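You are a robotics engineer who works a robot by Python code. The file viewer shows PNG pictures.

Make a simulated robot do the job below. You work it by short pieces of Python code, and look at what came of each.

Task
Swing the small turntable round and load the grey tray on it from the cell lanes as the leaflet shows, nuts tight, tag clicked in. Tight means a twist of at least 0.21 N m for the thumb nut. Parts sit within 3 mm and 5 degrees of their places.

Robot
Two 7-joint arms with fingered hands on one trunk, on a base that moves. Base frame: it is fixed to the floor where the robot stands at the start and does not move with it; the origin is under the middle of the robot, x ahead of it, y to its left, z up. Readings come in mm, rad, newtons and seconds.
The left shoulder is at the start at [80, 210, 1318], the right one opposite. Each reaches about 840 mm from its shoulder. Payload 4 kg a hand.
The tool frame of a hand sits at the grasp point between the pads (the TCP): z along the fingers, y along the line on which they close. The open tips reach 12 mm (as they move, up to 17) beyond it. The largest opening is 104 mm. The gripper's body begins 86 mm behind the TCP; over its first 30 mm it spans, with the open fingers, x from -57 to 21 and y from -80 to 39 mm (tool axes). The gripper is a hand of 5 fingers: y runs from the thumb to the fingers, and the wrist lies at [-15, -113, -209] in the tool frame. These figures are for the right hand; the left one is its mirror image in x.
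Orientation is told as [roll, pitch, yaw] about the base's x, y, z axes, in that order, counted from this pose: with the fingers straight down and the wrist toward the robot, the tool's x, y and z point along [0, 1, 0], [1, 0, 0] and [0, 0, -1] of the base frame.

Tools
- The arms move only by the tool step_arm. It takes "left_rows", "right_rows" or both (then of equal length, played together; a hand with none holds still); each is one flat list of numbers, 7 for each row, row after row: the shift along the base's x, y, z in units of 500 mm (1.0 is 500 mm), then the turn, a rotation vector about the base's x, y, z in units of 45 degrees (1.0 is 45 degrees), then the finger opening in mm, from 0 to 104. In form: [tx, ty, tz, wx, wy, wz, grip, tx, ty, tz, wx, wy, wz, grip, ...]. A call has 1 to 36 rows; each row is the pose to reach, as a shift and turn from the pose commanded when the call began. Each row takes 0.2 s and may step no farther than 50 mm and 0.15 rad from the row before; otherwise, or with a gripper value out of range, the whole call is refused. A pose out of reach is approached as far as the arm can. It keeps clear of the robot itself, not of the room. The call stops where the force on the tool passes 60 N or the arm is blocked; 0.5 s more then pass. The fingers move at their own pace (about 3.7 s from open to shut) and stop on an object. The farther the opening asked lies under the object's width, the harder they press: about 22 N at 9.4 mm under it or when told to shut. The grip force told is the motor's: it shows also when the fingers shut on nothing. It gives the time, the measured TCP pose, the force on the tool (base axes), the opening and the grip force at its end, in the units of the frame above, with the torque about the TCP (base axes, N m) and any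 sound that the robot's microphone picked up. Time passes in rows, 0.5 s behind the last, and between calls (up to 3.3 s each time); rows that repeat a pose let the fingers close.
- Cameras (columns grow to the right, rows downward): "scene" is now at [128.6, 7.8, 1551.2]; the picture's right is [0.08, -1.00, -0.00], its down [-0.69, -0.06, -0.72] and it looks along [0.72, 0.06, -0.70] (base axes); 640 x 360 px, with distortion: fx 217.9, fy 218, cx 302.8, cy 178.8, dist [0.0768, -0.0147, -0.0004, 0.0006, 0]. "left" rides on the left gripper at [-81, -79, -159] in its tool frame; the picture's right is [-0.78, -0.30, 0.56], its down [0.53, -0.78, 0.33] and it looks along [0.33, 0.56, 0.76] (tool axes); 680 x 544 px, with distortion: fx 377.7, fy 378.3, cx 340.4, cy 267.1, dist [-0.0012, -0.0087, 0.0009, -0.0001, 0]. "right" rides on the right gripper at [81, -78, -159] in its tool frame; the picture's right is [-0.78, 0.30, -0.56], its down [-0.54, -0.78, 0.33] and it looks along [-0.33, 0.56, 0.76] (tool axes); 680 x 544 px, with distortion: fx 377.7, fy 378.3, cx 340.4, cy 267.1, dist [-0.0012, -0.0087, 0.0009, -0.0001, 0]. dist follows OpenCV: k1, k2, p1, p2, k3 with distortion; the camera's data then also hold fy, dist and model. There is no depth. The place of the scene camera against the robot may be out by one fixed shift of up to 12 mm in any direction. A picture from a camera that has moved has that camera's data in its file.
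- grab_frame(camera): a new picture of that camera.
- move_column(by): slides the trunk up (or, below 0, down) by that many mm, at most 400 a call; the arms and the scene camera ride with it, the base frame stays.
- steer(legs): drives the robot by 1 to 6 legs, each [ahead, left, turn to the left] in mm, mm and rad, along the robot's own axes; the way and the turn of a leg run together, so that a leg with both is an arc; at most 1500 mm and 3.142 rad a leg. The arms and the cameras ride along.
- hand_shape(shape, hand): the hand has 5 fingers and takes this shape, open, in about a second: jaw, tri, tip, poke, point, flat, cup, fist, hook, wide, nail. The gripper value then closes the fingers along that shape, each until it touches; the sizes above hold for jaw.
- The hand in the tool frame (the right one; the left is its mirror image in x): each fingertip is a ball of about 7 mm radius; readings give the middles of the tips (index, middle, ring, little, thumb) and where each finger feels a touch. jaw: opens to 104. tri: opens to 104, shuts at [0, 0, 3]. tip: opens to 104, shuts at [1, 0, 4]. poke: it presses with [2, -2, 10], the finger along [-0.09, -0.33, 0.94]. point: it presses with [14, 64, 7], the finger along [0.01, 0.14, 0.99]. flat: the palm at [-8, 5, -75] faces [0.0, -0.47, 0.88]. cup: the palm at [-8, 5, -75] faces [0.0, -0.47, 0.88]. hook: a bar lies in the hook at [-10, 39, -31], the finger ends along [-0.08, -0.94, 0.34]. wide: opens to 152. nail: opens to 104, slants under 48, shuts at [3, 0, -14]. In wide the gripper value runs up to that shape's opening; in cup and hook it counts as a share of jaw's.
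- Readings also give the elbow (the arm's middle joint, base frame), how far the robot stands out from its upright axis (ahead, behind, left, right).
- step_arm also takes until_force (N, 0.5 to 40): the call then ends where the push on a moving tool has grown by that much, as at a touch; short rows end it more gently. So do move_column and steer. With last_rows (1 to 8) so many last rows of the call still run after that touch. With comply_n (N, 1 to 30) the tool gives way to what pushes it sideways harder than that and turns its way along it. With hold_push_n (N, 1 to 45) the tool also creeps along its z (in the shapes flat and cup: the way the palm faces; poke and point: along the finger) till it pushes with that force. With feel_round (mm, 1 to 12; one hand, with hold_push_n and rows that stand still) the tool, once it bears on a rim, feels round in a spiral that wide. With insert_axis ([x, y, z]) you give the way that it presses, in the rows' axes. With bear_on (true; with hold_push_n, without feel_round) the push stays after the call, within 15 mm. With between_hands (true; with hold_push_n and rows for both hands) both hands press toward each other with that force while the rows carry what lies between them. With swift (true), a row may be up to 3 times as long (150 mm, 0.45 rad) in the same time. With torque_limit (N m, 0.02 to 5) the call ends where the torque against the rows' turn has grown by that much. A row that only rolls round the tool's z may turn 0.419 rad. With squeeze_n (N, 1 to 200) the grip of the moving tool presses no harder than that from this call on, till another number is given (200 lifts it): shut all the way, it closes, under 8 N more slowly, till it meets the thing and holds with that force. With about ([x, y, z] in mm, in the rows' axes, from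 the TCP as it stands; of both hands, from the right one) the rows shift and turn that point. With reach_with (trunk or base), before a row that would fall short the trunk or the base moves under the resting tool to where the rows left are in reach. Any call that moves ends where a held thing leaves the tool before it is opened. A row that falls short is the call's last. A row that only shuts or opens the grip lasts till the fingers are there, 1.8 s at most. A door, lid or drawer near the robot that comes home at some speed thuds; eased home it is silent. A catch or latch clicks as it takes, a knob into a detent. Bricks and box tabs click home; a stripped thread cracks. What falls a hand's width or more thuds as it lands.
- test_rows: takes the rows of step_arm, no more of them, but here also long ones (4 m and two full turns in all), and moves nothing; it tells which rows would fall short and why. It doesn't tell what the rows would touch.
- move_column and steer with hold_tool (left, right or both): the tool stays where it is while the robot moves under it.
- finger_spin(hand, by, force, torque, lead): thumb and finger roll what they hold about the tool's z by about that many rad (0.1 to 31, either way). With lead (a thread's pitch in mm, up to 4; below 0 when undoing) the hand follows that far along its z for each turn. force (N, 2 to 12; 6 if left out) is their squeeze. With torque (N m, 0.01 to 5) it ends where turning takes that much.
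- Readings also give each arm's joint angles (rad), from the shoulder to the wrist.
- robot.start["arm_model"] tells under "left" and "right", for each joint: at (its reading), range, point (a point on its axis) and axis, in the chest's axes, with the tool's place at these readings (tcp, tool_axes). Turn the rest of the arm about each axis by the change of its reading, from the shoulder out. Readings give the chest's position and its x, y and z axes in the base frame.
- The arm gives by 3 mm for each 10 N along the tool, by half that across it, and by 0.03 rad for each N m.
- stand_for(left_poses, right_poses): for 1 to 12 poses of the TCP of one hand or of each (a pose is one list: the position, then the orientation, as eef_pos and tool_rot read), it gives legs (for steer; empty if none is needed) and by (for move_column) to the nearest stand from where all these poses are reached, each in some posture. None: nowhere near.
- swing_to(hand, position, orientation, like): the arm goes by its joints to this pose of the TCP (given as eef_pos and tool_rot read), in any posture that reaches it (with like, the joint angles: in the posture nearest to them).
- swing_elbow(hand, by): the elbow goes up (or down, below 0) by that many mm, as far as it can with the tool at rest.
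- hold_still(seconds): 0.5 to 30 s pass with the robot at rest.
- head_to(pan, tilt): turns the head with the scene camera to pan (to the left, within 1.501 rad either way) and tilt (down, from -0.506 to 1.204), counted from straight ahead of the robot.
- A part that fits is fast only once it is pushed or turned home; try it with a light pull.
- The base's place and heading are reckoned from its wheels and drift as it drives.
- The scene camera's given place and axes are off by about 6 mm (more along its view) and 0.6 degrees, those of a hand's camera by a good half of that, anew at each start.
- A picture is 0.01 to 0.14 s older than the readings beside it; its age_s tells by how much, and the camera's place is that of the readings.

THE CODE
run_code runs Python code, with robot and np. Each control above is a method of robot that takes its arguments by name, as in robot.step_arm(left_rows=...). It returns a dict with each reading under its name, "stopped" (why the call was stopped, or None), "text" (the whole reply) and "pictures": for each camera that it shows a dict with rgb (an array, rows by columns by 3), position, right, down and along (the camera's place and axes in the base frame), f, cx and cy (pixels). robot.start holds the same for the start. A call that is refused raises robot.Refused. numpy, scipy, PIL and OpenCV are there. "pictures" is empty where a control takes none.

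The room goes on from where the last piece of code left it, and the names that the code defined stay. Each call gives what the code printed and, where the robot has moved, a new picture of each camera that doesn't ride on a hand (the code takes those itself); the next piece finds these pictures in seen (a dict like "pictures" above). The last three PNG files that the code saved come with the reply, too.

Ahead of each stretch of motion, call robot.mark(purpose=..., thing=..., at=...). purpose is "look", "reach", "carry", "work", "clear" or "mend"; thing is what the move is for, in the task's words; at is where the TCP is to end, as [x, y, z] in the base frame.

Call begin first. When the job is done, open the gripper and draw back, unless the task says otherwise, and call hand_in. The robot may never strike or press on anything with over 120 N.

Request:
begin()

```text
The code runs in /workdir/runs/start0.
t: 0.0
left_eef_pos: [459.6, 208.3, 1115.0]
left_tool_rot: [-0.001, 0.002, -0.001]
left_wrist_force: [-0.8, 0.9, 0.7]
left_ft_torque: [-0.01, -0.01, 0.0]
left_width: 103.7
left_grip_force: 0.1
left_shape: jaw
left_fingertips: [[-5.8, 58.2, 3.3], [11.5, 58.7, 3.9], [28.1, 60.1, 0.4], [42.9, 56.7, -19.3], [0.0, -58.3, 2.0]]
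left_joint angles: [0.093, 0.548, -0.045, 2.103, 0.056, -2.002, -0.003]
left_elbow: [217.8, 224.6, 1053.4]
right_eef_pos: [502.6, -189.8, 1141.5]
right_tool_rot: [0.001, -0.001, -0.001]
right_wrist_force: [-0.4, 0.3, 0.4]
right_ft_torque: [-0.02, -0.03, 0.02]
right_width: 104.0
right_grip_force: 0.0
right_shape: jaw
right_fingertips: [[6.3, 58.6, 3.1], [-10.8, 58.8, 4.0], [-28.2, 59.6, 0.4], [-43.9, 56.7, -18.7], [-0.3, -59.3, 2.3]]
right_joint angles: [0.084, 0.716, -0.12, 1.932, 0.065, -1.993, 0.082]
right_elbow: [260.7, -227.1, 1079.5]
trunk travel left (down, up): [-693.0, 147.0]
robot x, y, heading: [-2.0, -0.0, 0.001]
stands out: [579.0, 270.0, 280.0, 280.0]
chest position: [3.7, 0.2, 1317.7]
chest axes: [[1.0, 0.0, -0.0025], [0.0, 1.0, 0.0], [0.0025, 0.0, 1.0]]
head pan, tilt: [0.082, 0.768]
at 0 s; pictures: scene
```

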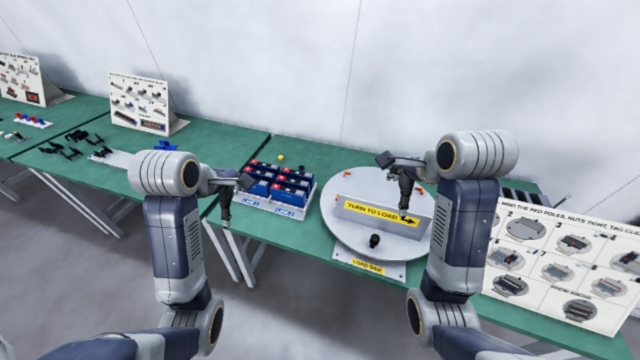

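```python
from PIL import Image
import cv2
print(robot.start.keys())
print(robot.start['arm_model'])
def save(p,name,scale=1,crop=None):
    im=Image.fromarray(p['rgb'].astype(np.uint8))
    if crop: im=im.crop(crop)
    if scale!=1: im=im.resize((int(im.width*scale),int(im.height*scale)),Image.LANCZOS)
    im.save(name)
P={}
for c in ['scene','left','right']:
    r=robot.grab_frame(camera=c)
    print(r['text'])
    P[c]=r['pictures'][c]
    print({k:v for k,v in P[c].items() if k!='rgb'})
save(P['scene'],'s.png',3)
save(P['left'],'l.png',2)
save(P['right'],'r.png',2)
```

```text
dict_keys(['stopped', 'text', 't', 'left_eef_pos', 'left_tool_rot', 'left_wrist_force', 'left_ft_torque', 'left_width', 'left_grip_force', 'left_shape', 'left_fingertips', 'left_joint angles', 'left_elbow', 'right_eef_pos', 'right_tool_rot', 'right_wrist_force', 'right_ft_torque', 'right_width', 'right_grip_force', 'right_shape', 'right_fingertips', 'right_joint angles', 'right_elbow', 'trunk travel left (down, up)', 'robot x, y, heading', 'stands out', 'chest position', 'chest axes', 'head pan, tilt', 'pictures', 'arm_model'])
{'left': {'at': [0.0918, 0.54734, -0.04573, 2.10347, 0.05585, -2.00242, -0.00436], 'range': [[-1.8675, 1.8675], [-1.15192, 2.16421], [-2.56563, 2.56563], [0.03491, 2.56563], [-2.86234, 2.86234], [-2.00713, 2.00713], [-3.00197, 3.00197]], 'point': [[76.5, 210.0, 70.3], [76.7, 210.0, 0.3], [123.5, 214.3, -76.4], [215.7, 223.6, -265.9], [243.2, 222.8, -171.8], [339.1, 223.6, 8.2], [381.5, 223.6, -47.5]], 'axis': [[-0.0025, 0.0, 1.0], [0.0916, -0.9958, 0.0002], [-0.5203, -0.0477, 0.8526], [0.0527, -0.9983, -0.0237], [-0.4701, -0.0038, -0.8826], [0.0033, -1.0, 0.0026], [-0.605, 0.0, 0.7962]], 'slides': [False, False, False, False, False, False, False], 'tcp': [453.4, 208.6,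 -200.5], 'tool_axes': [[0.0001, 1.0, 0.0001], [1.0, -0.0001, 0.004], [0.004, 0.0001, -1.0]]}, 'right': {'at': [0.08378, 0.71524, -0.12095, 1.93208, 0.0644, -1.99404, 0.08203], 'range': [[-1.8675, 1.8675], [-1.15192, 2.16421], [-2.56563, 2.56563], [0.03491, 2.56563], [-2.86234, 2.86234], [-2.00713, 2.00713], [-3.00197, 3.00197]], 'point': [[76.5, -210.0, 70.3], [76.7, -210.0, 0.3], [135.7, -215.0, -67.5], [258.2, -227.7, -238.7], [286.2, -220.0, -145.1], [383.0, -205.1, 33.9], [425.4, -205.1, -21.9]], 'axis': [[0.0025, 0.0, -1.0], [-0.0837, -0.9965, -0.0002], [0.6554, -0.0549, -0.7533], [0.0074, -0.9968, 0.0791], [0.4747, 0.0731, 0.8771], [0.0641, -0.9968, 0.0484], [0.6054, 0.0002, -0.7959]], 'slides': [False, False, False, False, False, False, False], 'tcp': [497.4, -190.0, -174.8], 'tool_axes': [[0.0011, 1.0, 0.0011], [1.0, -0.0011, 0.0045], [0.0045, 0.0011, -1.0]]}}
taken
{'position': array([ 128.6,    7.8, 1551.2]), 'right': array([ 8.220e-02, -9.966e-01, -2.000e-04]), 'down': array([-0.6936, -0.0571, -0.7181]), 'along': array([ 0.7157,  0.0591, -0.6959]), 'f': 217.9, 'cx': 302.8, 'cy': 178.8, 'fy': 218.0, 'dist': array([ 0.0768, -0.0147, -0.0004,  0.0006,  0.    ]), 'model': 'radial', 'age_s': 0.041}
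taken
{'position': array([ 380.9,  126.8, 1273.5]), 'right': array([-0.298 , -0.7758, -0.5563]), 'down': array([-0.7774,  0.5353, -0.3302]), 'along': array([ 0.5539,  0.334 , -0.7626]), 'f': 377.7, 'cx': 340.4, 'cy': 267.1, 'fy': 378.3, 'dist': array([-0.0012, -0.0087,  0.0009, -0.0001,  0.    ]), 'model': 'radial', 'age_s': 0.029}
taken
{'position': array([ 424.8, -109.3, 1300.4]), 'right': array([ 0.2937, -0.7776,  0.556 ]), 'down': array([-0.7781, -0.5323, -0.3335]), 'along': array([ 0.5553, -0.3347, -0.7614]), 'f': 377.7, 'cx': 340.4, 'cy': 267.1, 'fy': 378.3, 'dist': array([-0.0012, -0.0087,  0.0009, -0.0001,  0.    ]), 'model': 'radial', 'age_s': 0.021}
at 0 s; pictures: s.png, l.png, r.png
```

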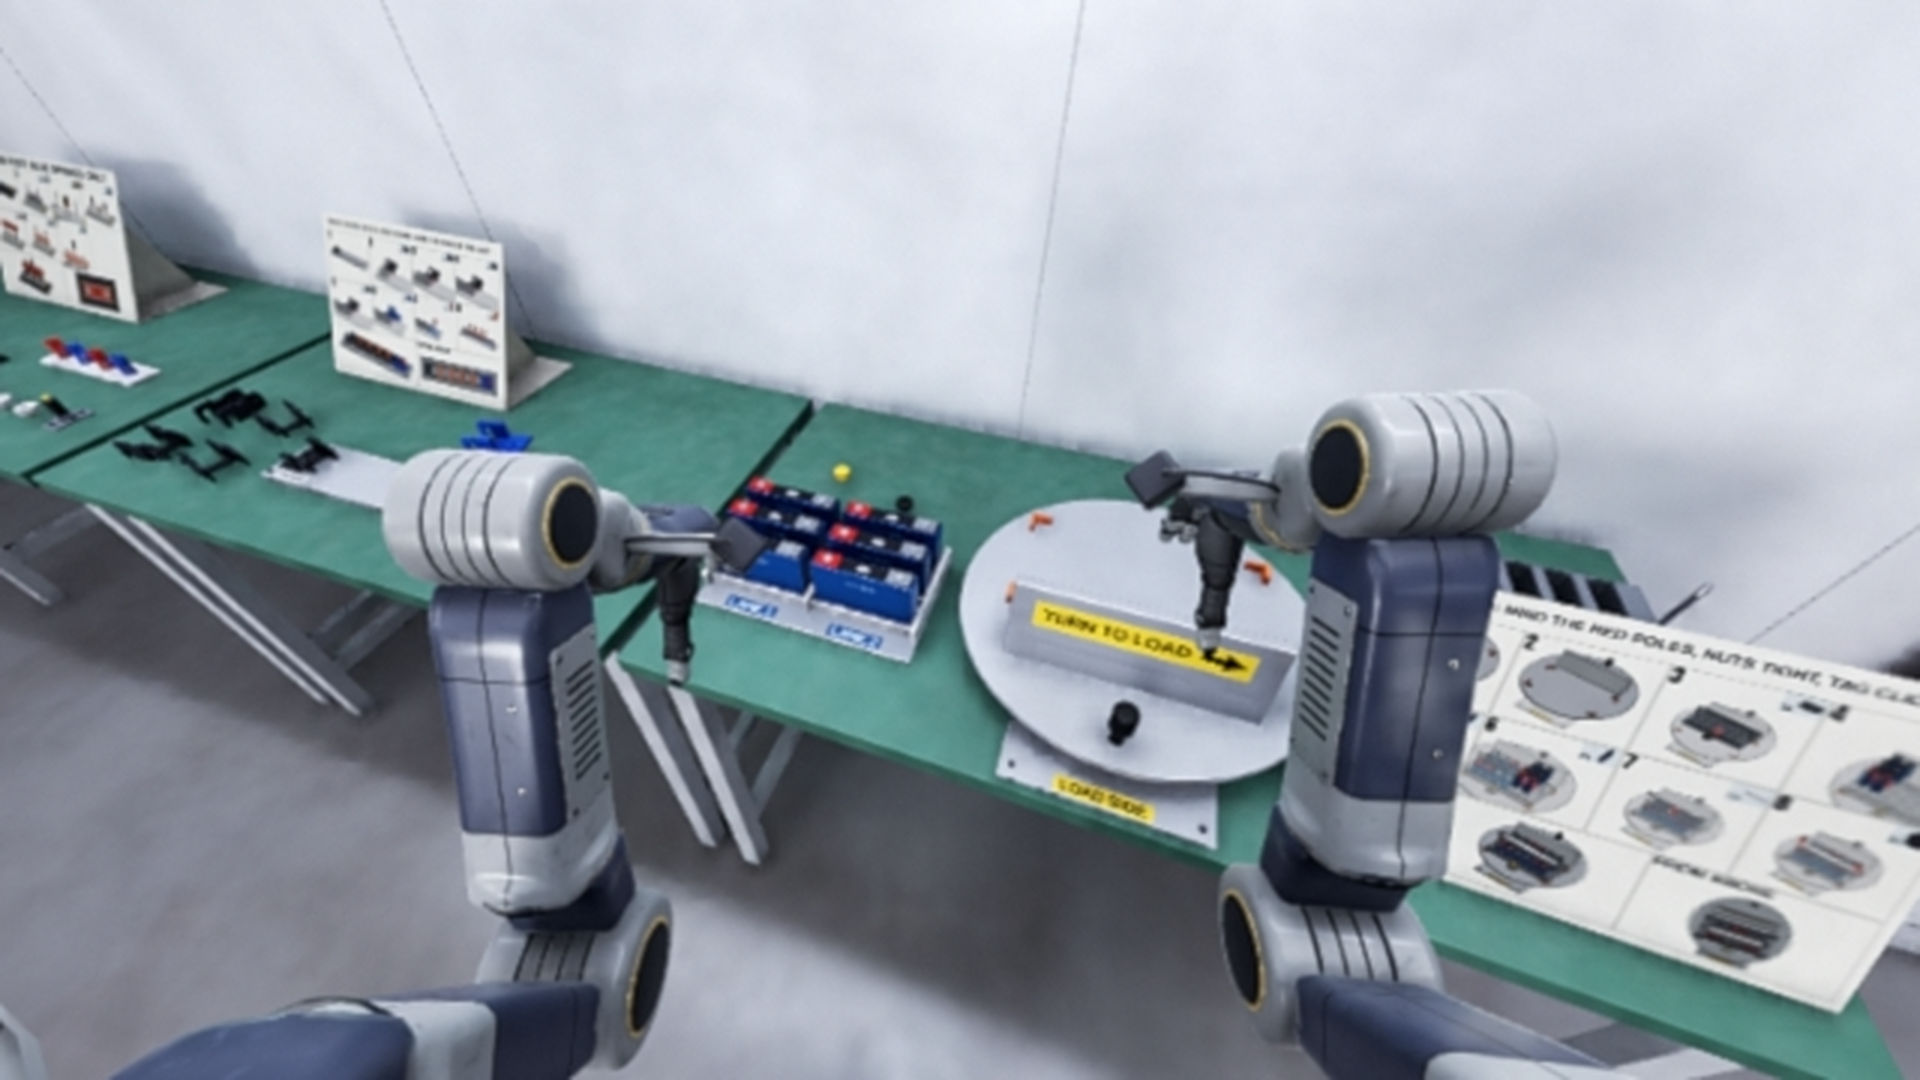

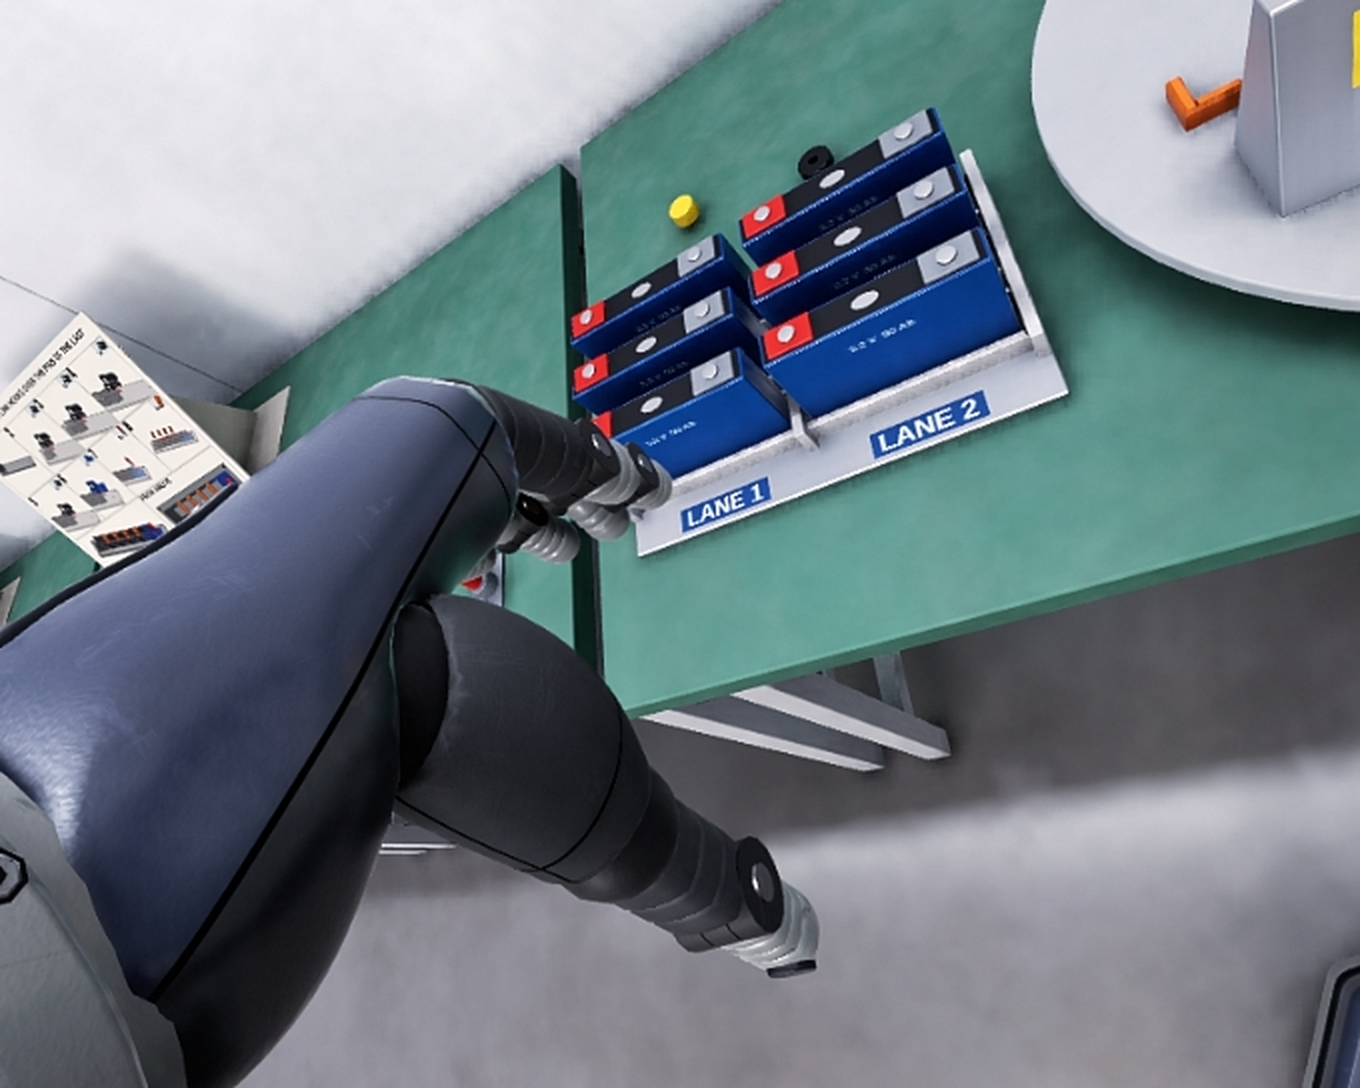

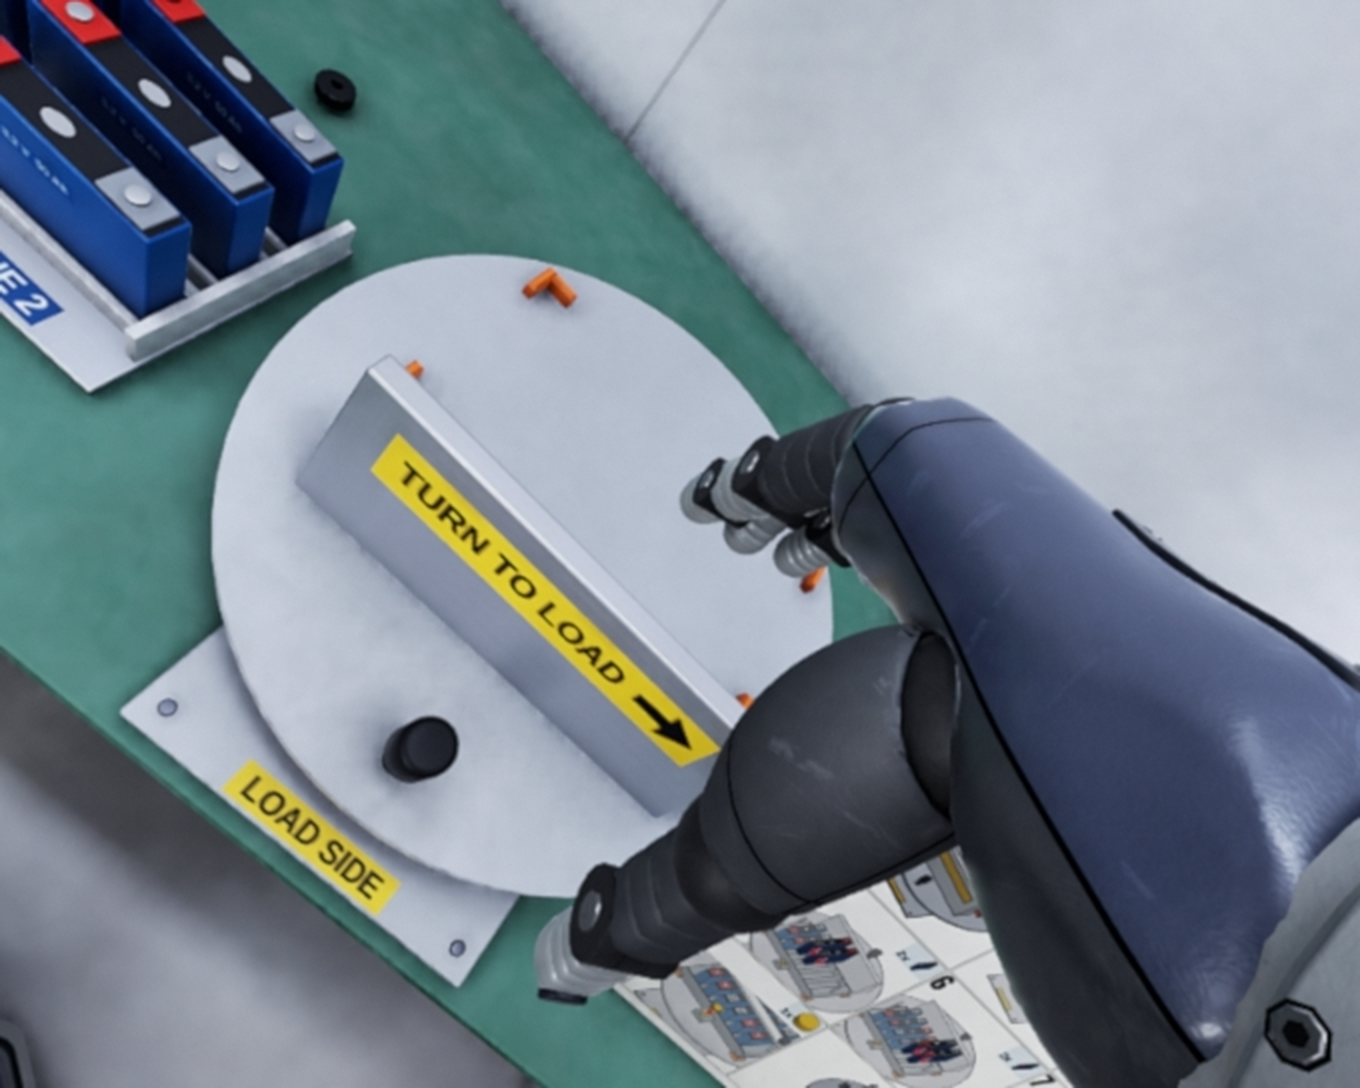

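```python
def K(p): return np.array([[p['f'],0,p['cx']],[0,p.get('fy',p['f']),p['cy']],[0,0,1.]])
def ray(p,u,v):
    xy=cv2.undistortPoints(np.array([[[u,v]]],float),K(p),np.array(p.get('dist',np.zeros(5)),float))[0,0]
    d=xy[0]*np.array(p['right'])+xy[1]*np.array(p['down'])+np.array(p['along'])
    return np.array(p['position'],float),d/np.linalg.norm(d)
def onz(p,u,v,z):
    o,d=ray(p,u,v); return o+d*(z-o[2])/d[2]
def proj(p,X):
    X=np.atleast_2d(np.array(X,float))-p['position']
    Rm=np.array([p['right'],p['down'],p['along']])
    uv,_=cv2.projectPoints((X@Rm.T),np.zeros(3),np.zeros(3),K(p),np.array(p['dist'],float))
    return uv[:,0,:]
def tri(*obs):
    A=np.zeros((3,3));b=np.zeros(3);rs=[]
    for p,u,v in obs:
        o,d=ray(p,u,v);M=np.eye(3)-np.outer(d,d);A+=M;b+=M@o;rs.append((o,d))
    X=np.linalg.solve(A,b)
    return X.round(1),[round(float(np.linalg.norm(np.cross(X-o,d))),1) for o,d in rs]
np.set_printoptions(suppress=True,precision=3,linewidth=160)
S,L,Rr=P['scene'],P['left'],P['right']
P0=dict(P)
def px(u,v,s): return ((u+.5)/s-.5,(v+.5)/s-.5)
print('nut',tri((S,*px(904,504,3)),(L,*px(815,160,2)),(Rr,*px(335,88,2))))
print('lane corner',tri((S,*px(910,662,3)),(L,*px(1068,394,2)),(Rr,*px(90,390,2))))
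print('tag',tri((S,*px(842,470,3)),(L,*px(683,207,2))))
print('knob top',tri((S,*px(1126,714,3)),(Rr,*px(430,744,2))))
print('base corner L',tri((S,*px(997,775,3)),(Rr,*px(121,712,2))))
print('base corner R',tri((S,*px(1217,848,3)),(Rr,*px(459,986,2))))
print('wall top L',tri((S,*px(1018,580,3)),(Rr,*px(369,371,2)),(L,*px(1272,10,2))))
print('wall bottom L',tri((S,*px(1004,650,3)),(Rr,*px(298,481,2)),(L,*px(1283,216,2))))
print('cell pole',tri((L,*px(946,256,2)),(Rr,*px(138,194,2))))
print('cell pole',tri((L,*px(924,188,2)),(Rr,*px(227,160,2))))
print('cell pole',tri((L,*px(904,131,2)),(Rr,*px(304,132,2))))
```

```text
nut (array([927.7,  83.1, 842.1]), [5.4, 1.5, 6.6])
lane corner (array([626. ,  50. , 832.2]), [5.9, 3.5, 5.4])
tag (array([1054.5,  204.8,  807.7]), [4.0, 4.0])
knob top (array([ 507. , -184.2,  948.9]), [0.7, 0.7])
base corner L (array([482.3, -63.7, 841.8]), [2.3, 2.3])
base corner R (array([ 426.5, -281.8,  844.7]), [0.8, 0.8])
wall top L (array([640.2, -73.1, 984.2]), [8.2, 6.9, 3.2])
wall bottom L (array([620.5, -67.5, 879.1]), [6.2, 4.8, 3.3])
cell pole (array([689.8,  68.8, 919.1]), [2.5, 2.5])
cell pole (array([739. ,  54.7, 922.5]), [2.9, 2.9])
cell pole (array([790.4,  41.4, 921.8]), [2.6, 2.6])
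at 0 s; pictures: none, as the robot has not moved
```

```python
robot.mark(purpose="look",thing="leaflet",at=[503,-190,1141])
r=robot.head_to(pan=-0.85,tilt=0.80)
print(r['text'])
p=robot.grab_frame(camera='scene')['pictures']['scene']
S1=p
save(p,'s.png',3)
```

```text
t: 1.6
left_eef_pos: [459.6, 208.0, 1114.9]
left_tool_rot: [-0.001, 0.002, -0.001]
left_wrist_force: [-0.4, 0.6, 0.1]
left_ft_torque: [0.0, -0.03, 0.02]
left_width: 103.7
left_grip_force: 0.1
left_shape: jaw
left_fingertips: [[-5.8, 58.2, 3.3], [11.5, 58.7, 3.9], [28.1, 60.1, 0.4], [42.9, 56.7, -19.3], [0.0, -58.3, 2.0]]
left_joint angles: [0.091, 0.548, -0.045, 2.103, 0.056, -2.004, -0.003]
left_elbow: [217.8, 224.6, 1053.4]
right_eef_pos: [502.6, -190.0, 1141.3]
right_tool_rot: [0.001, 0.0, -0.001]
right_wrist_force: [0.6, -0.2, -0.2]
right_ft_torque: [-0.02, 0.01, 0.02]
right_width: 104.0
right_grip_force: 0.1
right_shape: jaw
right_fingertips: [[6.3, 58.6, 3.1], [-10.8, 58.8, 4.0], [-28.2, 59.6, 0.4], [-43.9, 56.7, -18.7], [-0.3, -59.3, 2.3]]
right_joint angles: [0.084, 0.716, -0.12, 1.932, 0.065, -1.995, 0.082]
right_elbow: [260.7, -227.1, 1079.5]
trunk travel left (down, up): [-693.0, 147.0]
robot x, y, heading: [-2.0, -0.0, 0.001]
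stands out: [579.0, 270.0, 280.0, 280.0]
chest position: [3.7, 0.2, 1317.7]
chest axes: [[1.0, 0.0, -0.0025], [0.0, 1.0, 0.0], [0.0025, 0.0, 1.0]]
head pan, tilt: [-0.85, 0.801]
at 2 s; pictures: scene, s.png
```

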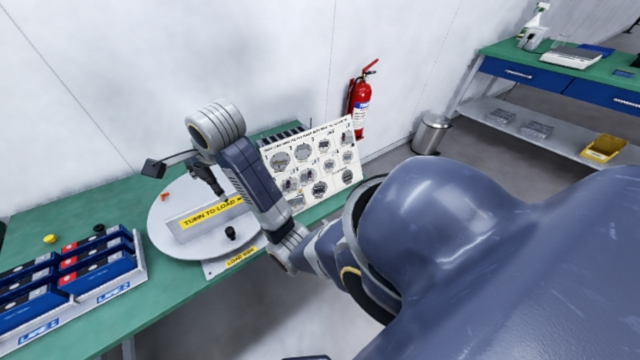

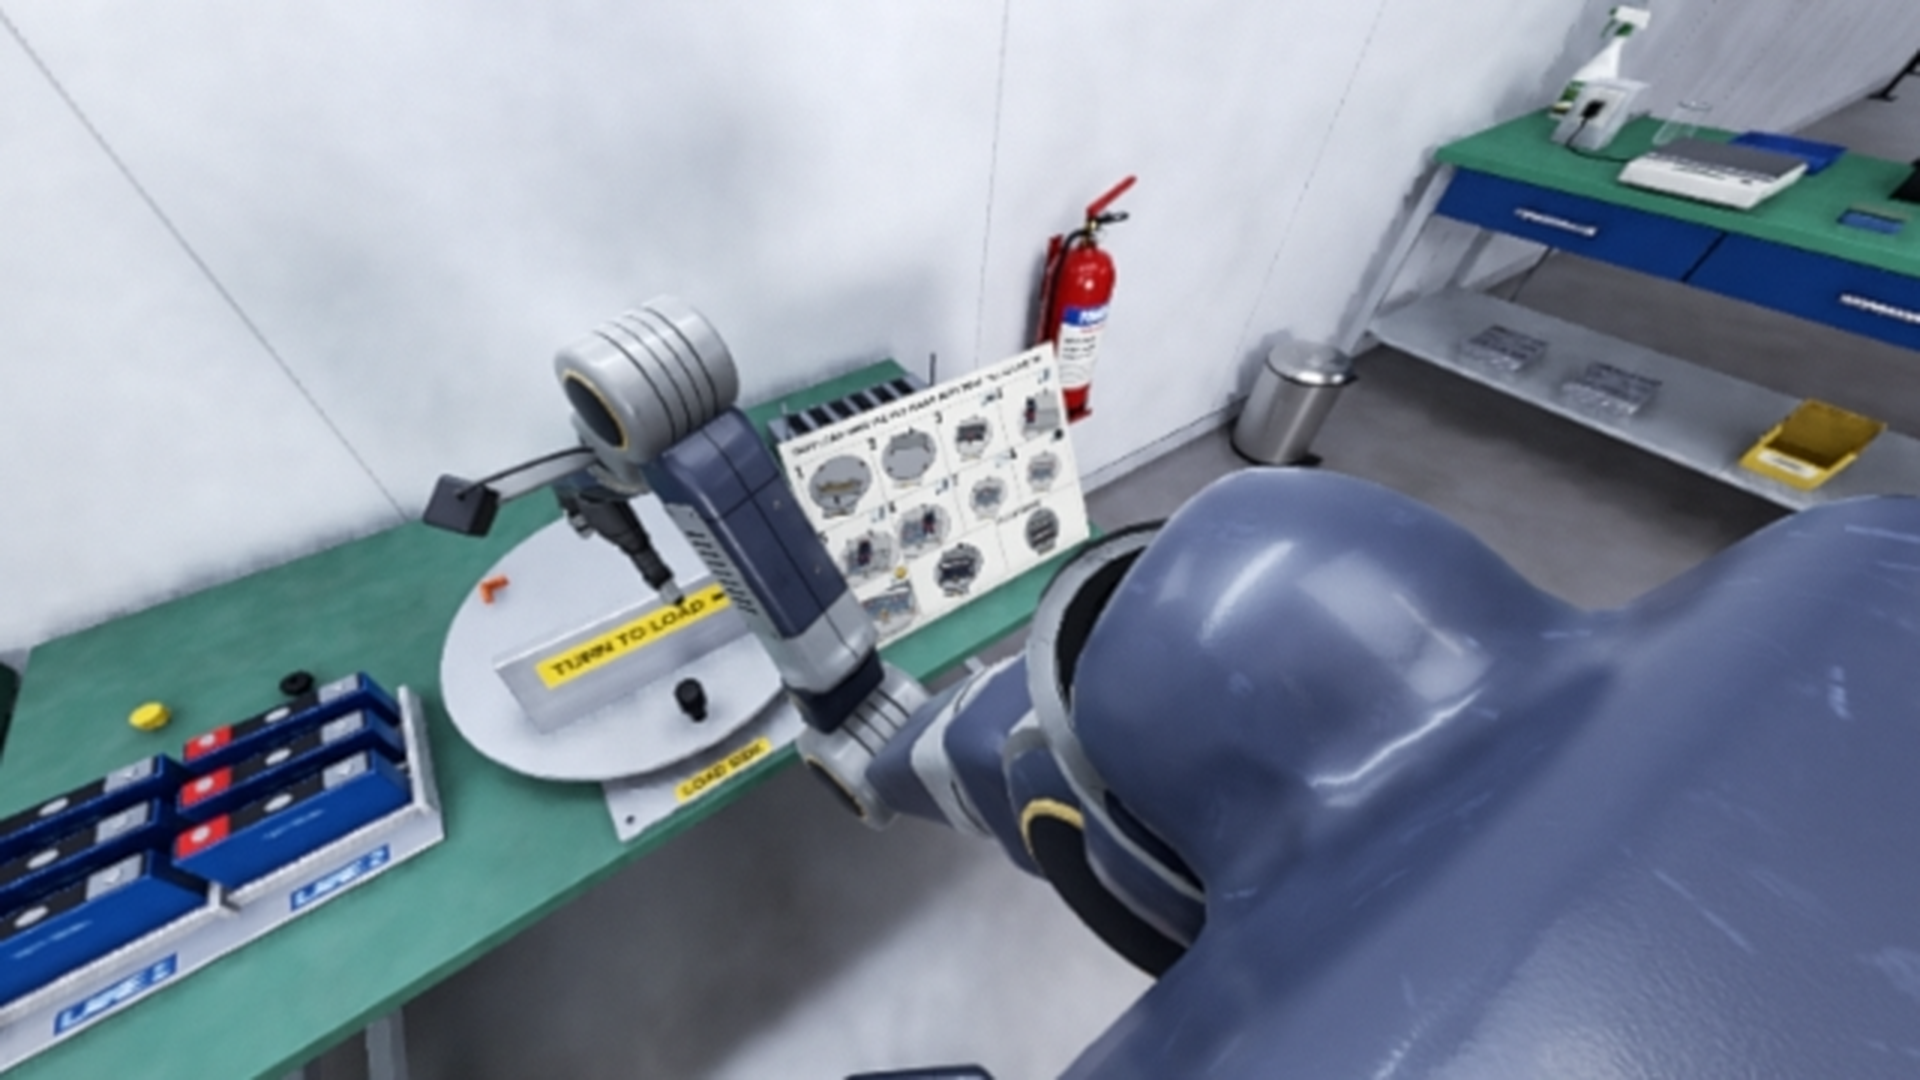

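```python
print(onz(S,*px(1840,1010,3),842), onz(S1,*px(1089,540,3),842))
print('bottom edge',onz(S,*px(1445,880,3),842), onz(S1,*px(880,650,3),842), onz(Rr,*px(615,990,2),842),onz(Rr,*px(722,1085,2),842))
print('table front',onz(S,*px(620,665,3),840),onz(S,*px(1225,872,3),840),onz(S,*px(1800,1070,3),840),onz(S1,*px(320,1040,3),840),onz(S1,*px(1020,615,3),840))
print('table back',onz(S,*px(824,402,3),840),onz(S,*px(1610,548,3),840),onz(S1,*px(35,648,3),840),onz(S1,*px(892,360,3),840))
print('table right',onz(S,*px(1895,1075,3),840),onz(S1,*px(1098,530,3),840))
for z in [1000,1050,1100,1130]:
    print(z,onz(S1,*px(779,443,3),z),onz(S1,*px(1053,343,3),z),onz(S,*px(1500,592,3),z),onz(S,*px(1919,678,3),z))
print(S1['position'])
```

```text
[ 349.987 -762.302  842.   ] [ 341.127 -756.524  842.   ]
bottom edge [ 421.569 -492.478  842.   ] [ 440.639 -407.446  842.   ] [ 452.593 -375.373  842.   ] [ 426.954 -468.941  842.   ]
table front [594.853 419.386 840.   ] [ 406.032 -286.222  840.   ] [ 303.461 -697.6    840.   ] [530.334 174.369 840.   ] [ 338.608 -574.487  840.   ]
table back [1229.292  268.081  840.   ] [ 920.552 -942.518  840.   ] [1214.589  252.691  840.   ] [ 903.07  -937.216  840.   ]
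table right [ 307.204 -769.255  840.   ] [ 342.584 -785.78   840.   ]
1000 [ 693.156 -485.239 1000.   ] [ 558.882 -949.774 1000.   ] [ 663.469 -579.343 1000.   ] [ 585.952 -883.714 1000.   ]
1050 [ 638.617 -447.35  1050.   ] [ 516.592 -869.508 1050.   ] [ 614.95  -526.082 1050.   ] [ 544.465 -802.844 1050.   ]
1100 [ 584.078 -409.461 1100.   ] [ 474.302 -789.242 1100.   ] [ 566.431 -472.822 1100.   ] [ 502.978 -721.974 1100.   ]
1130 [ 551.354 -386.728 1130.   ] [ 448.928 -741.083 1130.   ] [ 537.32  -440.866 1130.   ] [ 478.086 -673.452 1130.   ]
[  95.3  -69.9 1548.1]
at 2 s; pictures: none, as the robot has not moved
```

```python
from scipy.spatial.transform import Rotation as Rot, Slerp
from scipy.optimize import least_squares
R0=np.array([[0,1,0],[1,0,0],[0,0,-1.]]).T
def rpy2R(r): return Rot.from_euler('xyz',r).as_matrix()@R0
def R2rpy(R): return Rot.from_matrix(R@R0.T).as_euler('xyz')
def Rz(a): return Rot.from_euler('z',a).as_matrix()
def Ry(a): return Rot.from_euler('y',a).as_matrix()
def Rx(a): return Rot.from_euler('x',a).as_matrix()
TH=-0.25
def T2B(p): return Rz(TH)@np.array(p,float)
def B2T(p): return Rz(-TH)@np.array(p,float)
last=r
AM=robot.start['arm_model']
def fk(hand,q,rd=None):
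    rd=rd or last
    m=AM[hand];Rm=np.eye(3);t=np.zeros(3);pts=[]
    for i in range(7):
        p=np.array(m['point'][i]);a=np.array(m['axis'][i]);a=a/np.linalg.norm(a)
        pts.append(Rm@p+t)
        Ri=Rot.from_rotvec(a*(q[i]-m['at'][i])).as_matrix()
        t=Rm@(p-Ri@p)+t;Rm=Rm@Ri
    C=np.array(rd['chest axes']).T;c=np.array(rd['chest position'])
    return C@(Rm@np.array(m['tcp'])+t)+c, C@Rm@np.array(m['tool_axes']).T, np.array([C@p+c for p in pts])
print(fk('right',last['right_joint angles']))
CAM={'right':(np.array([81,-78,-159.]),np.array([[-0.78,0.30,-0.56],[-0.54,-0.78,0.33],[-0.33,0.56,0.76]])),
     'left':(np.array([-81,-79,-159.]),np.array([[-0.78,-0.30,0.56],[0.53,-0.78,0.33],[0.33,0.56,0.76]]))}
for h in ['left','right']:
    Rt=rpy2R(robot.start[h+'_tool_rot']);pt=np.array(robot.start[h+'_eef_pos'])
    CAM[h]=(Rt.T@(P0[h]['position']-pt),np.array([Rt.T@P0[h][k] for k in ['right','down','along']]))
    print(CAM[h])
def simcam(h,pos,R):
    p={k:v for k,v in P0[h].items()}
    p['position']=pos+R@CAM[h][0]
    for i,k in enumerate(['right','down','along']): p[k]=R@CAM[h][1][i]
    return p
def pose(h,rd=None):
    rd=rd or last
    return np.array(rd[h+'_eef_pos'],float),rpy2R(rd[h+'_tool_rot'])
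def row(p0,Ra,p,R,g):
    return list((np.array(p)-p0)/500)+list(Rot.from_matrix(R@Ra.T).as_rotvec()/(np.pi/4))+[float(g)]
def test(h,wps):
    p0,Ra=pose(h);rows=[]
    for p,R in wps: rows+=row(p0,Ra,p,R,last[h+'_width'] if last[h+'_width']<104 else 104)
    return robot.test_rows(**{h+'_rows':[float(x) for x in rows]})['text']
LEAF=np.array([T2B(x) for x in [(522,-252,842),(522,-651,842),(660,-651,1100),(660,-252,1100)]])
ims=[]
for pos,rp in [((420,-520,1130),(0,-0.3,-0.45)),((400,-560,1100),(0,-0.5,-0.6)),((380,-600,1080),(0.2,-0.5,-0.5)),((330,-620,1050),(0.,-0.4,-0.5))]:
    pos=np.array(pos,float);R=rpy2R(rp)
    c=simcam('right',pos,R);uv=proj(c,LEAF)
    im=P0['right']['rgb'].copy();cv2.polylines(im,[uv.astype(np.int32)],True,(255,0,0),2);ims.append(im)
    print(B2T(pos),B2T(c['position']),test('right',[(pos,R)]))
Image.fromarray(np.vstack([np.hstack(ims[:2]),np.hstack(ims[2:])])).save('a.png')
```

```text
(array([ 500.613, -189.997, 1141.878]), array([[ 0.002,  1.   ,  0.002],
       [ 1.   , -0.002,  0.002],
       [ 0.002,  0.002, -1.   ]]), array([[  80.376, -209.8  , 1387.809],
       [  80.401, -209.8  , 1317.808],
       [ 139.282, -214.817, 1249.906],
       [ 261.48 , -227.536, 1078.491],
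       [ 289.653, -219.915, 1172.046],
       [ 386.784, -205.206, 1350.883],
       [ 429.03 , -205.182, 1294.966]]))
(array([ -81.737,  -78.935, -158.261]), array([[-0.776, -0.296,  0.558],
       [ 0.535, -0.777,  0.331],
       [ 0.335,  0.555,  0.761]]))
(array([  80.581,  -77.722, -158.897]), array([[-0.777,  0.295, -0.556],
       [-0.533, -0.778,  0.332],
       [-0.335,  0.555,  0.762]]))
[ 535.593 -399.925 1130.   ] [ 432.811 -296.87  1258.832] every row is in reach
right fingertips at the last pose, as now bent (base frame): [[473.0, -539.0, 1145.0], [466.0, -555.0, 1144.0], [458.0, -570.0, 1148.0], [445.0, -580.0, 1165.0], [369.0, -496.0, 1111.0]]
[ 526.111 -443.629 1100.   ] [ 418.11  -318.424 1202.184] every row is in reach
right fingertips at the last pose, as now bent (base frame): [[446.0, -585.0, 1125.0], [437.0, -599.0, 1125.0], [426.0, -612.0, 1129.0], [409.0, -619.0, 1144.0], [357.0, -531.0, 1070.0]]
[ 516.629 -487.334 1080.   ] [ 382.495 -404.156 1193.453] every row is in reach
right fingertips at the last pose, as now bent (base frame): [[428.0, -619.0, 1107.0], [423.0, -635.0, 1103.0], [414.0, -650.0, 1104.0], [397.0, -662.0, 1116.0], [335.0, -575.0, 1050.0]]
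[ 473.132 -519.082 1050.   ] [ 363.753 -407.987 1166.088] every row is in reach
right fingertips at the last pose, as now bent (base frame): [[380.0, -641.0, 1070.0], [373.0, -656.0, 1070.0], [364.0, -671.0, 1073.0], [348.0, -679.0, 1090.0], [282.0, -594.0, 1025.0]]
at 2 s; pictures: scene, a.png
```

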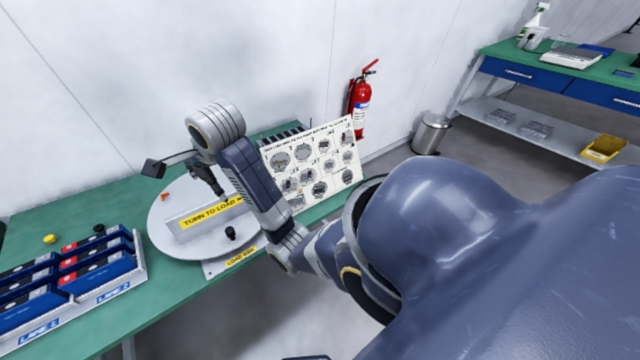

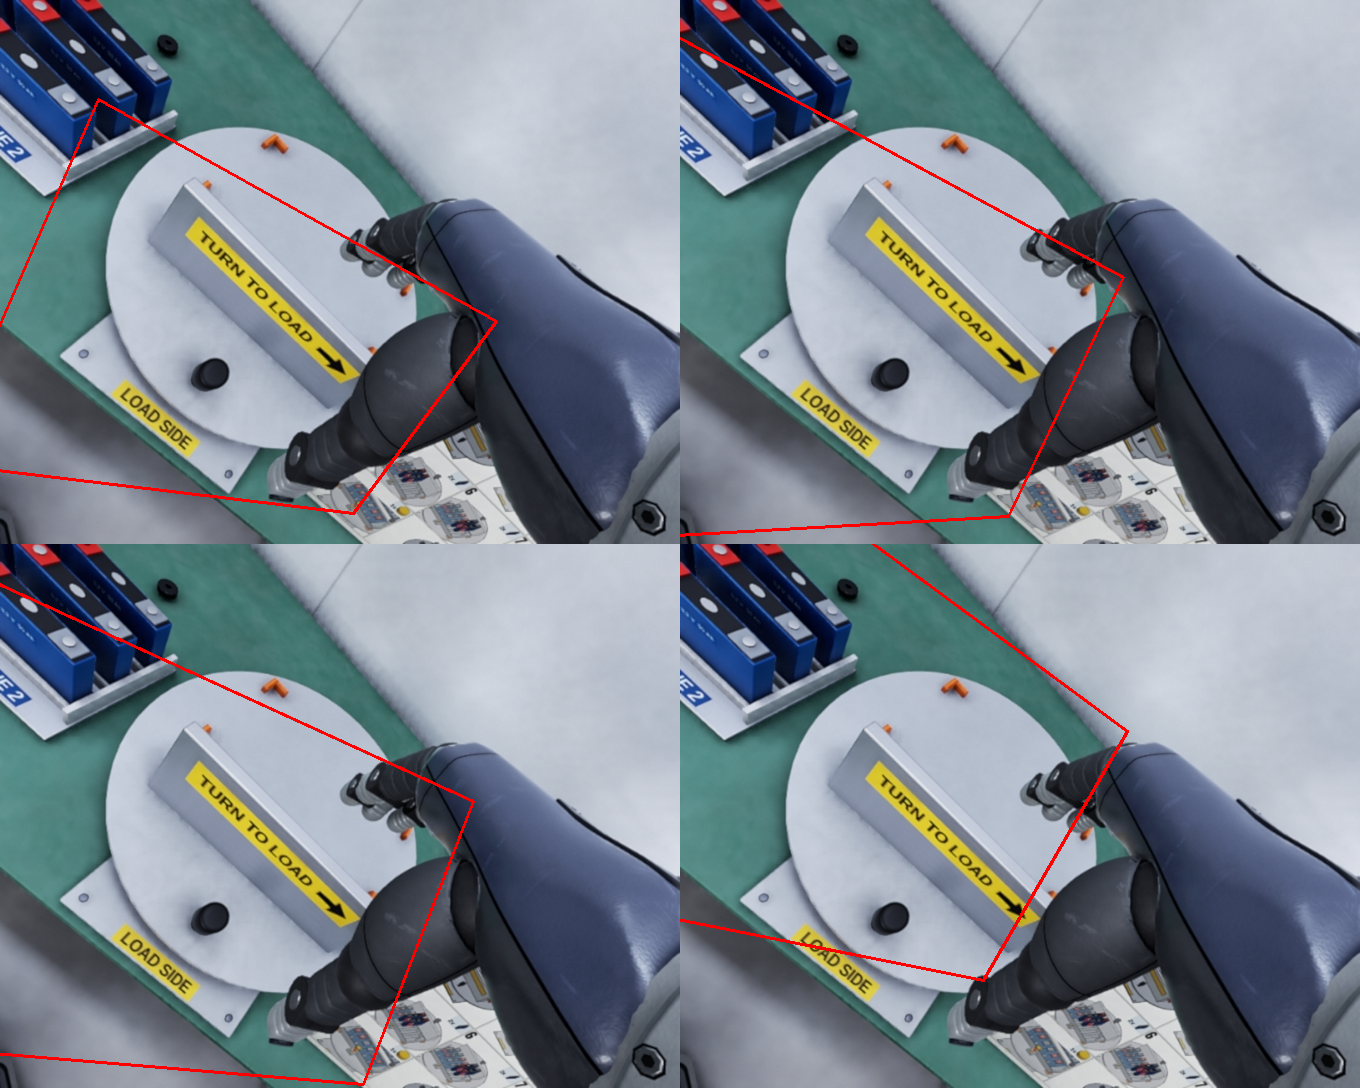

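```python
CMD={h:pose(h) for h in ['left','right']}
GR={'left':104.,'right':104.}
def show(rd,hs=('left','right')):
    print('t',rd['t'],'stopped:',rd['stopped'])
    for h in hs:
        print(h,'T',B2T(rd[h+'_eef_pos']).round(1),'rot',rd[h+'_tool_rot'],'F',B2T(rd[h+'_wrist_force']).round(1),'M',B2T(rd[h+'_ft_torque']).round(2),'w',rd[h+'_width'],'gf',rd[h+'_grip_force'],'\n   q',rd[h+'_joint angles'],'elbowT',B2T(rd[h+'_elbow']).round(0))
    known=('t:','left_eef','left_tool','left_wrist_force:','left_ft','left_width','left_grip','left_shape','left_fingertips','left_joint','left_elbow','right_eef','right_tool','right_wrist_force:','right_ft','right_width','right_grip','right_shape','right_fingertips','right_joint','right_elbow','trunk travel','robot x','stands out','chest','head pan')
    for l in rd['text'].split('\n'):
        if not l.startswith(known): print('  >',l)
def path(start,wps,step=40.,astep=0.12,blend=40.,n=None,ease=True):
    # polyline through wps (pos,R) with rounded corners and eased ends
    pts=[start]+list(wps)
    Ps=[];Qs=[]
    for (pa,Ra),(pb,Rb) in zip(pts[:-1],pts[1:]):
        rv=Rot.from_matrix(Rb@Ra.T).as_rotvec()
        m=max(2,int(np.ceil(max(np.linalg.norm(np.array(pb)-pa),np.linalg.norm(rv)*step/astep))))
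        for s in np.arange(m)/m:
            Ps.append(np.array(pa)+(np.array(pb)-pa)*s);Qs.append(Rot.from_rotvec(rv*s).as_matrix()@Ra)
    Ps.append(np.array(pts[-1][0],float));Qs.append(pts[-1][1])
    Ps=np.array(Ps);Qs=np.array(Qs);N=len(Ps)
    if blend>0 and len(pts)>2:
        P2=Ps.copy();Q2=Qs.copy()
        for i in range(N):
            w=int(min(blend,i,N-1-i))
            P2[i]=Ps[i-w:i+w+1].mean(0)
            U,_,Vt=np.linalg.svd(Qs[i-w:i+w+1].mean(0));Q2[i]=U@Vt
        Ps,Qs=P2,Q2
    RR=Rot.from_matrix(Qs)
    d=np.maximum(np.linalg.norm(np.diff(Ps,axis=0),axis=1)/step,(RR[1:]*RR[:-1].inv()).magnitude()/astep)+1e-9
    cum=np.r_[0,np.cumsum(d)]
    def prof(n):
        v=np.ones(n)
        if ease and n>=3:
            for i in range(n): v[i]=min(1,(i+1)/2.5,(n-i)/3.0)
        return v
    if n is None:
        n=1
        while prof(n).sum()<cum[-1]: n+=1
    v=prof(n);s=np.cumsum(v)/v.sum()*cum[-1];s=np.minimum(s,cum[-1])
    sl=Slerp(cum,RR)
    return [(np.array([np.interp(x,cum,Ps[:,k]) for k in range(3)]),sl(x).as_matrix()) for x in s]
def play(plans,grips=None,quiet=False,hold=0,**kw):
    # plans: hand -> list of (pos,R); grips: hand -> value or list
    global last
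    grips=grips or {}
    n=max(len(v) for v in plans.values())+hold;args={};ends={}
    assert n<=36,n
    for h,pl in plans.items():
        pl=list(pl)+[pl[-1]]*(n-len(pl))
        g=grips.get(h,GR[h]);g=list(g)+[g[-1]]*(n-len(g)) if hasattr(g,'__len__') else [g]*n
        rows=[]
        for (p,R),gg in zip(pl,g): rows+=row(CMD[h][0],CMD[h][1],p,R,gg)
        args[h+'_rows']=[float(x) for x in rows];ends[h]=(pl[-1],g[-1])
    rd=robot.step_arm(**args,**kw);last=rd
    for h in plans:
        GR[h]=ends[h][1]
        pm,Rm=pose(h,rd)
        special=rd['stopped'] or any(k in kw for k in ('hold_push_n','comply_n','feel_round'))
        if special or np.linalg.norm(pm-ends[h][0][0])>12: CMD[h]=(pm,Rm)
        else: CMD[h]=(np.array(ends[h][0][0],float),ends[h][0][1])
    if not quiet: show(rd,list(plans))
    return rd
def go(h,wps,g=None,step=40.,astep=0.12,blend=40.,n=None,ease=True,**kw):
    pl=path(CMD[h],wps,step,astep,blend,n,ease)
    return play({h:pl},{h:g} if g is not None else None,**kw)
def grab(c,n=1):
    ps=[robot.grab_frame(camera=c)['pictures'][c] for _ in range(n)]
    p=dict(ps[-1])
    if n>1: p['rgb']=np.mean([q['rgb'].astype(float) for q in ps],0).round().astype(np.uint8)
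    return p
def rect(p,O,U,V,w,h,s=3.,name=None):
    # plane picture: origin O (top left), U right, V down, w x h mm, s px per mm
    xs,ys=np.meshgrid((np.arange(int(w*s))+.5)/s,(np.arange(int(h*s))+.5)/s)
    X=np.array(O)+xs[...,None]*np.array(U)+ys[...,None]*np.array(V)-p['position']
    Xc=X@np.array([p['right'],p['down'],p['along']]).T
    x=Xc[...,0]/Xc[...,2];y=Xc[...,1]/Xc[...,2];r2=x*x+y*y;k1,k2,p1,p2,k3=p['dist']
    f=1+k1*r2+k2*r2*r2
    u=(x*f+2*p1*x*y+p2*(r2+2*x*x))*p['f']+p['cx'];v=(y*f+p1*(r2+2*y*y)+2*p2*x*y)*p['fy']+p['cy']
    bad=(Xc[...,2]<=1)|(r2>4);u[bad]=-10
    im=cv2.remap(p['rgb'],u.astype(np.float32),v.astype(np.float32),cv2.INTER_CUBIC)
    if name: Image.fromarray(im).save(name)
    return im
robot.mark(purpose="look",thing="leaflet",at=[410,-490,1115])
go('right',[(np.array([410,-490,1115.]),rpy2R((0,-0.3,-0.42)))])
LA=grab('right',4);save(LA,'r.png',2)
def leaf(p,name,s=4):
    U=T2B((0,-1,0));V=LEAF[0]-LEAF[3];V/=np.linalg.norm(V)
    return rect(p,LEAF[3]-U*20-V*20,U,V,440,330,s,name)
_=leaf(LA,'a.png')
```

```text
t 4.6 stopped: None
right T [ 516.  -372.5 1114.5] rot [0.003, -0.301, -0.423] F [0.5 0.2 0. ] M [-0.01  0.02  0.  ] w 104.0 gf 0.0 
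   q [0.675, 0.428, 0.297, 2.049, 0.34, -1.616, -0.407] elbowT [ 230. -221. 1036.]
  > right joints allow a turn about the tool's z of: [4.014, -3.491]
at 5 s; pictures: scene, r.png, a.png
```

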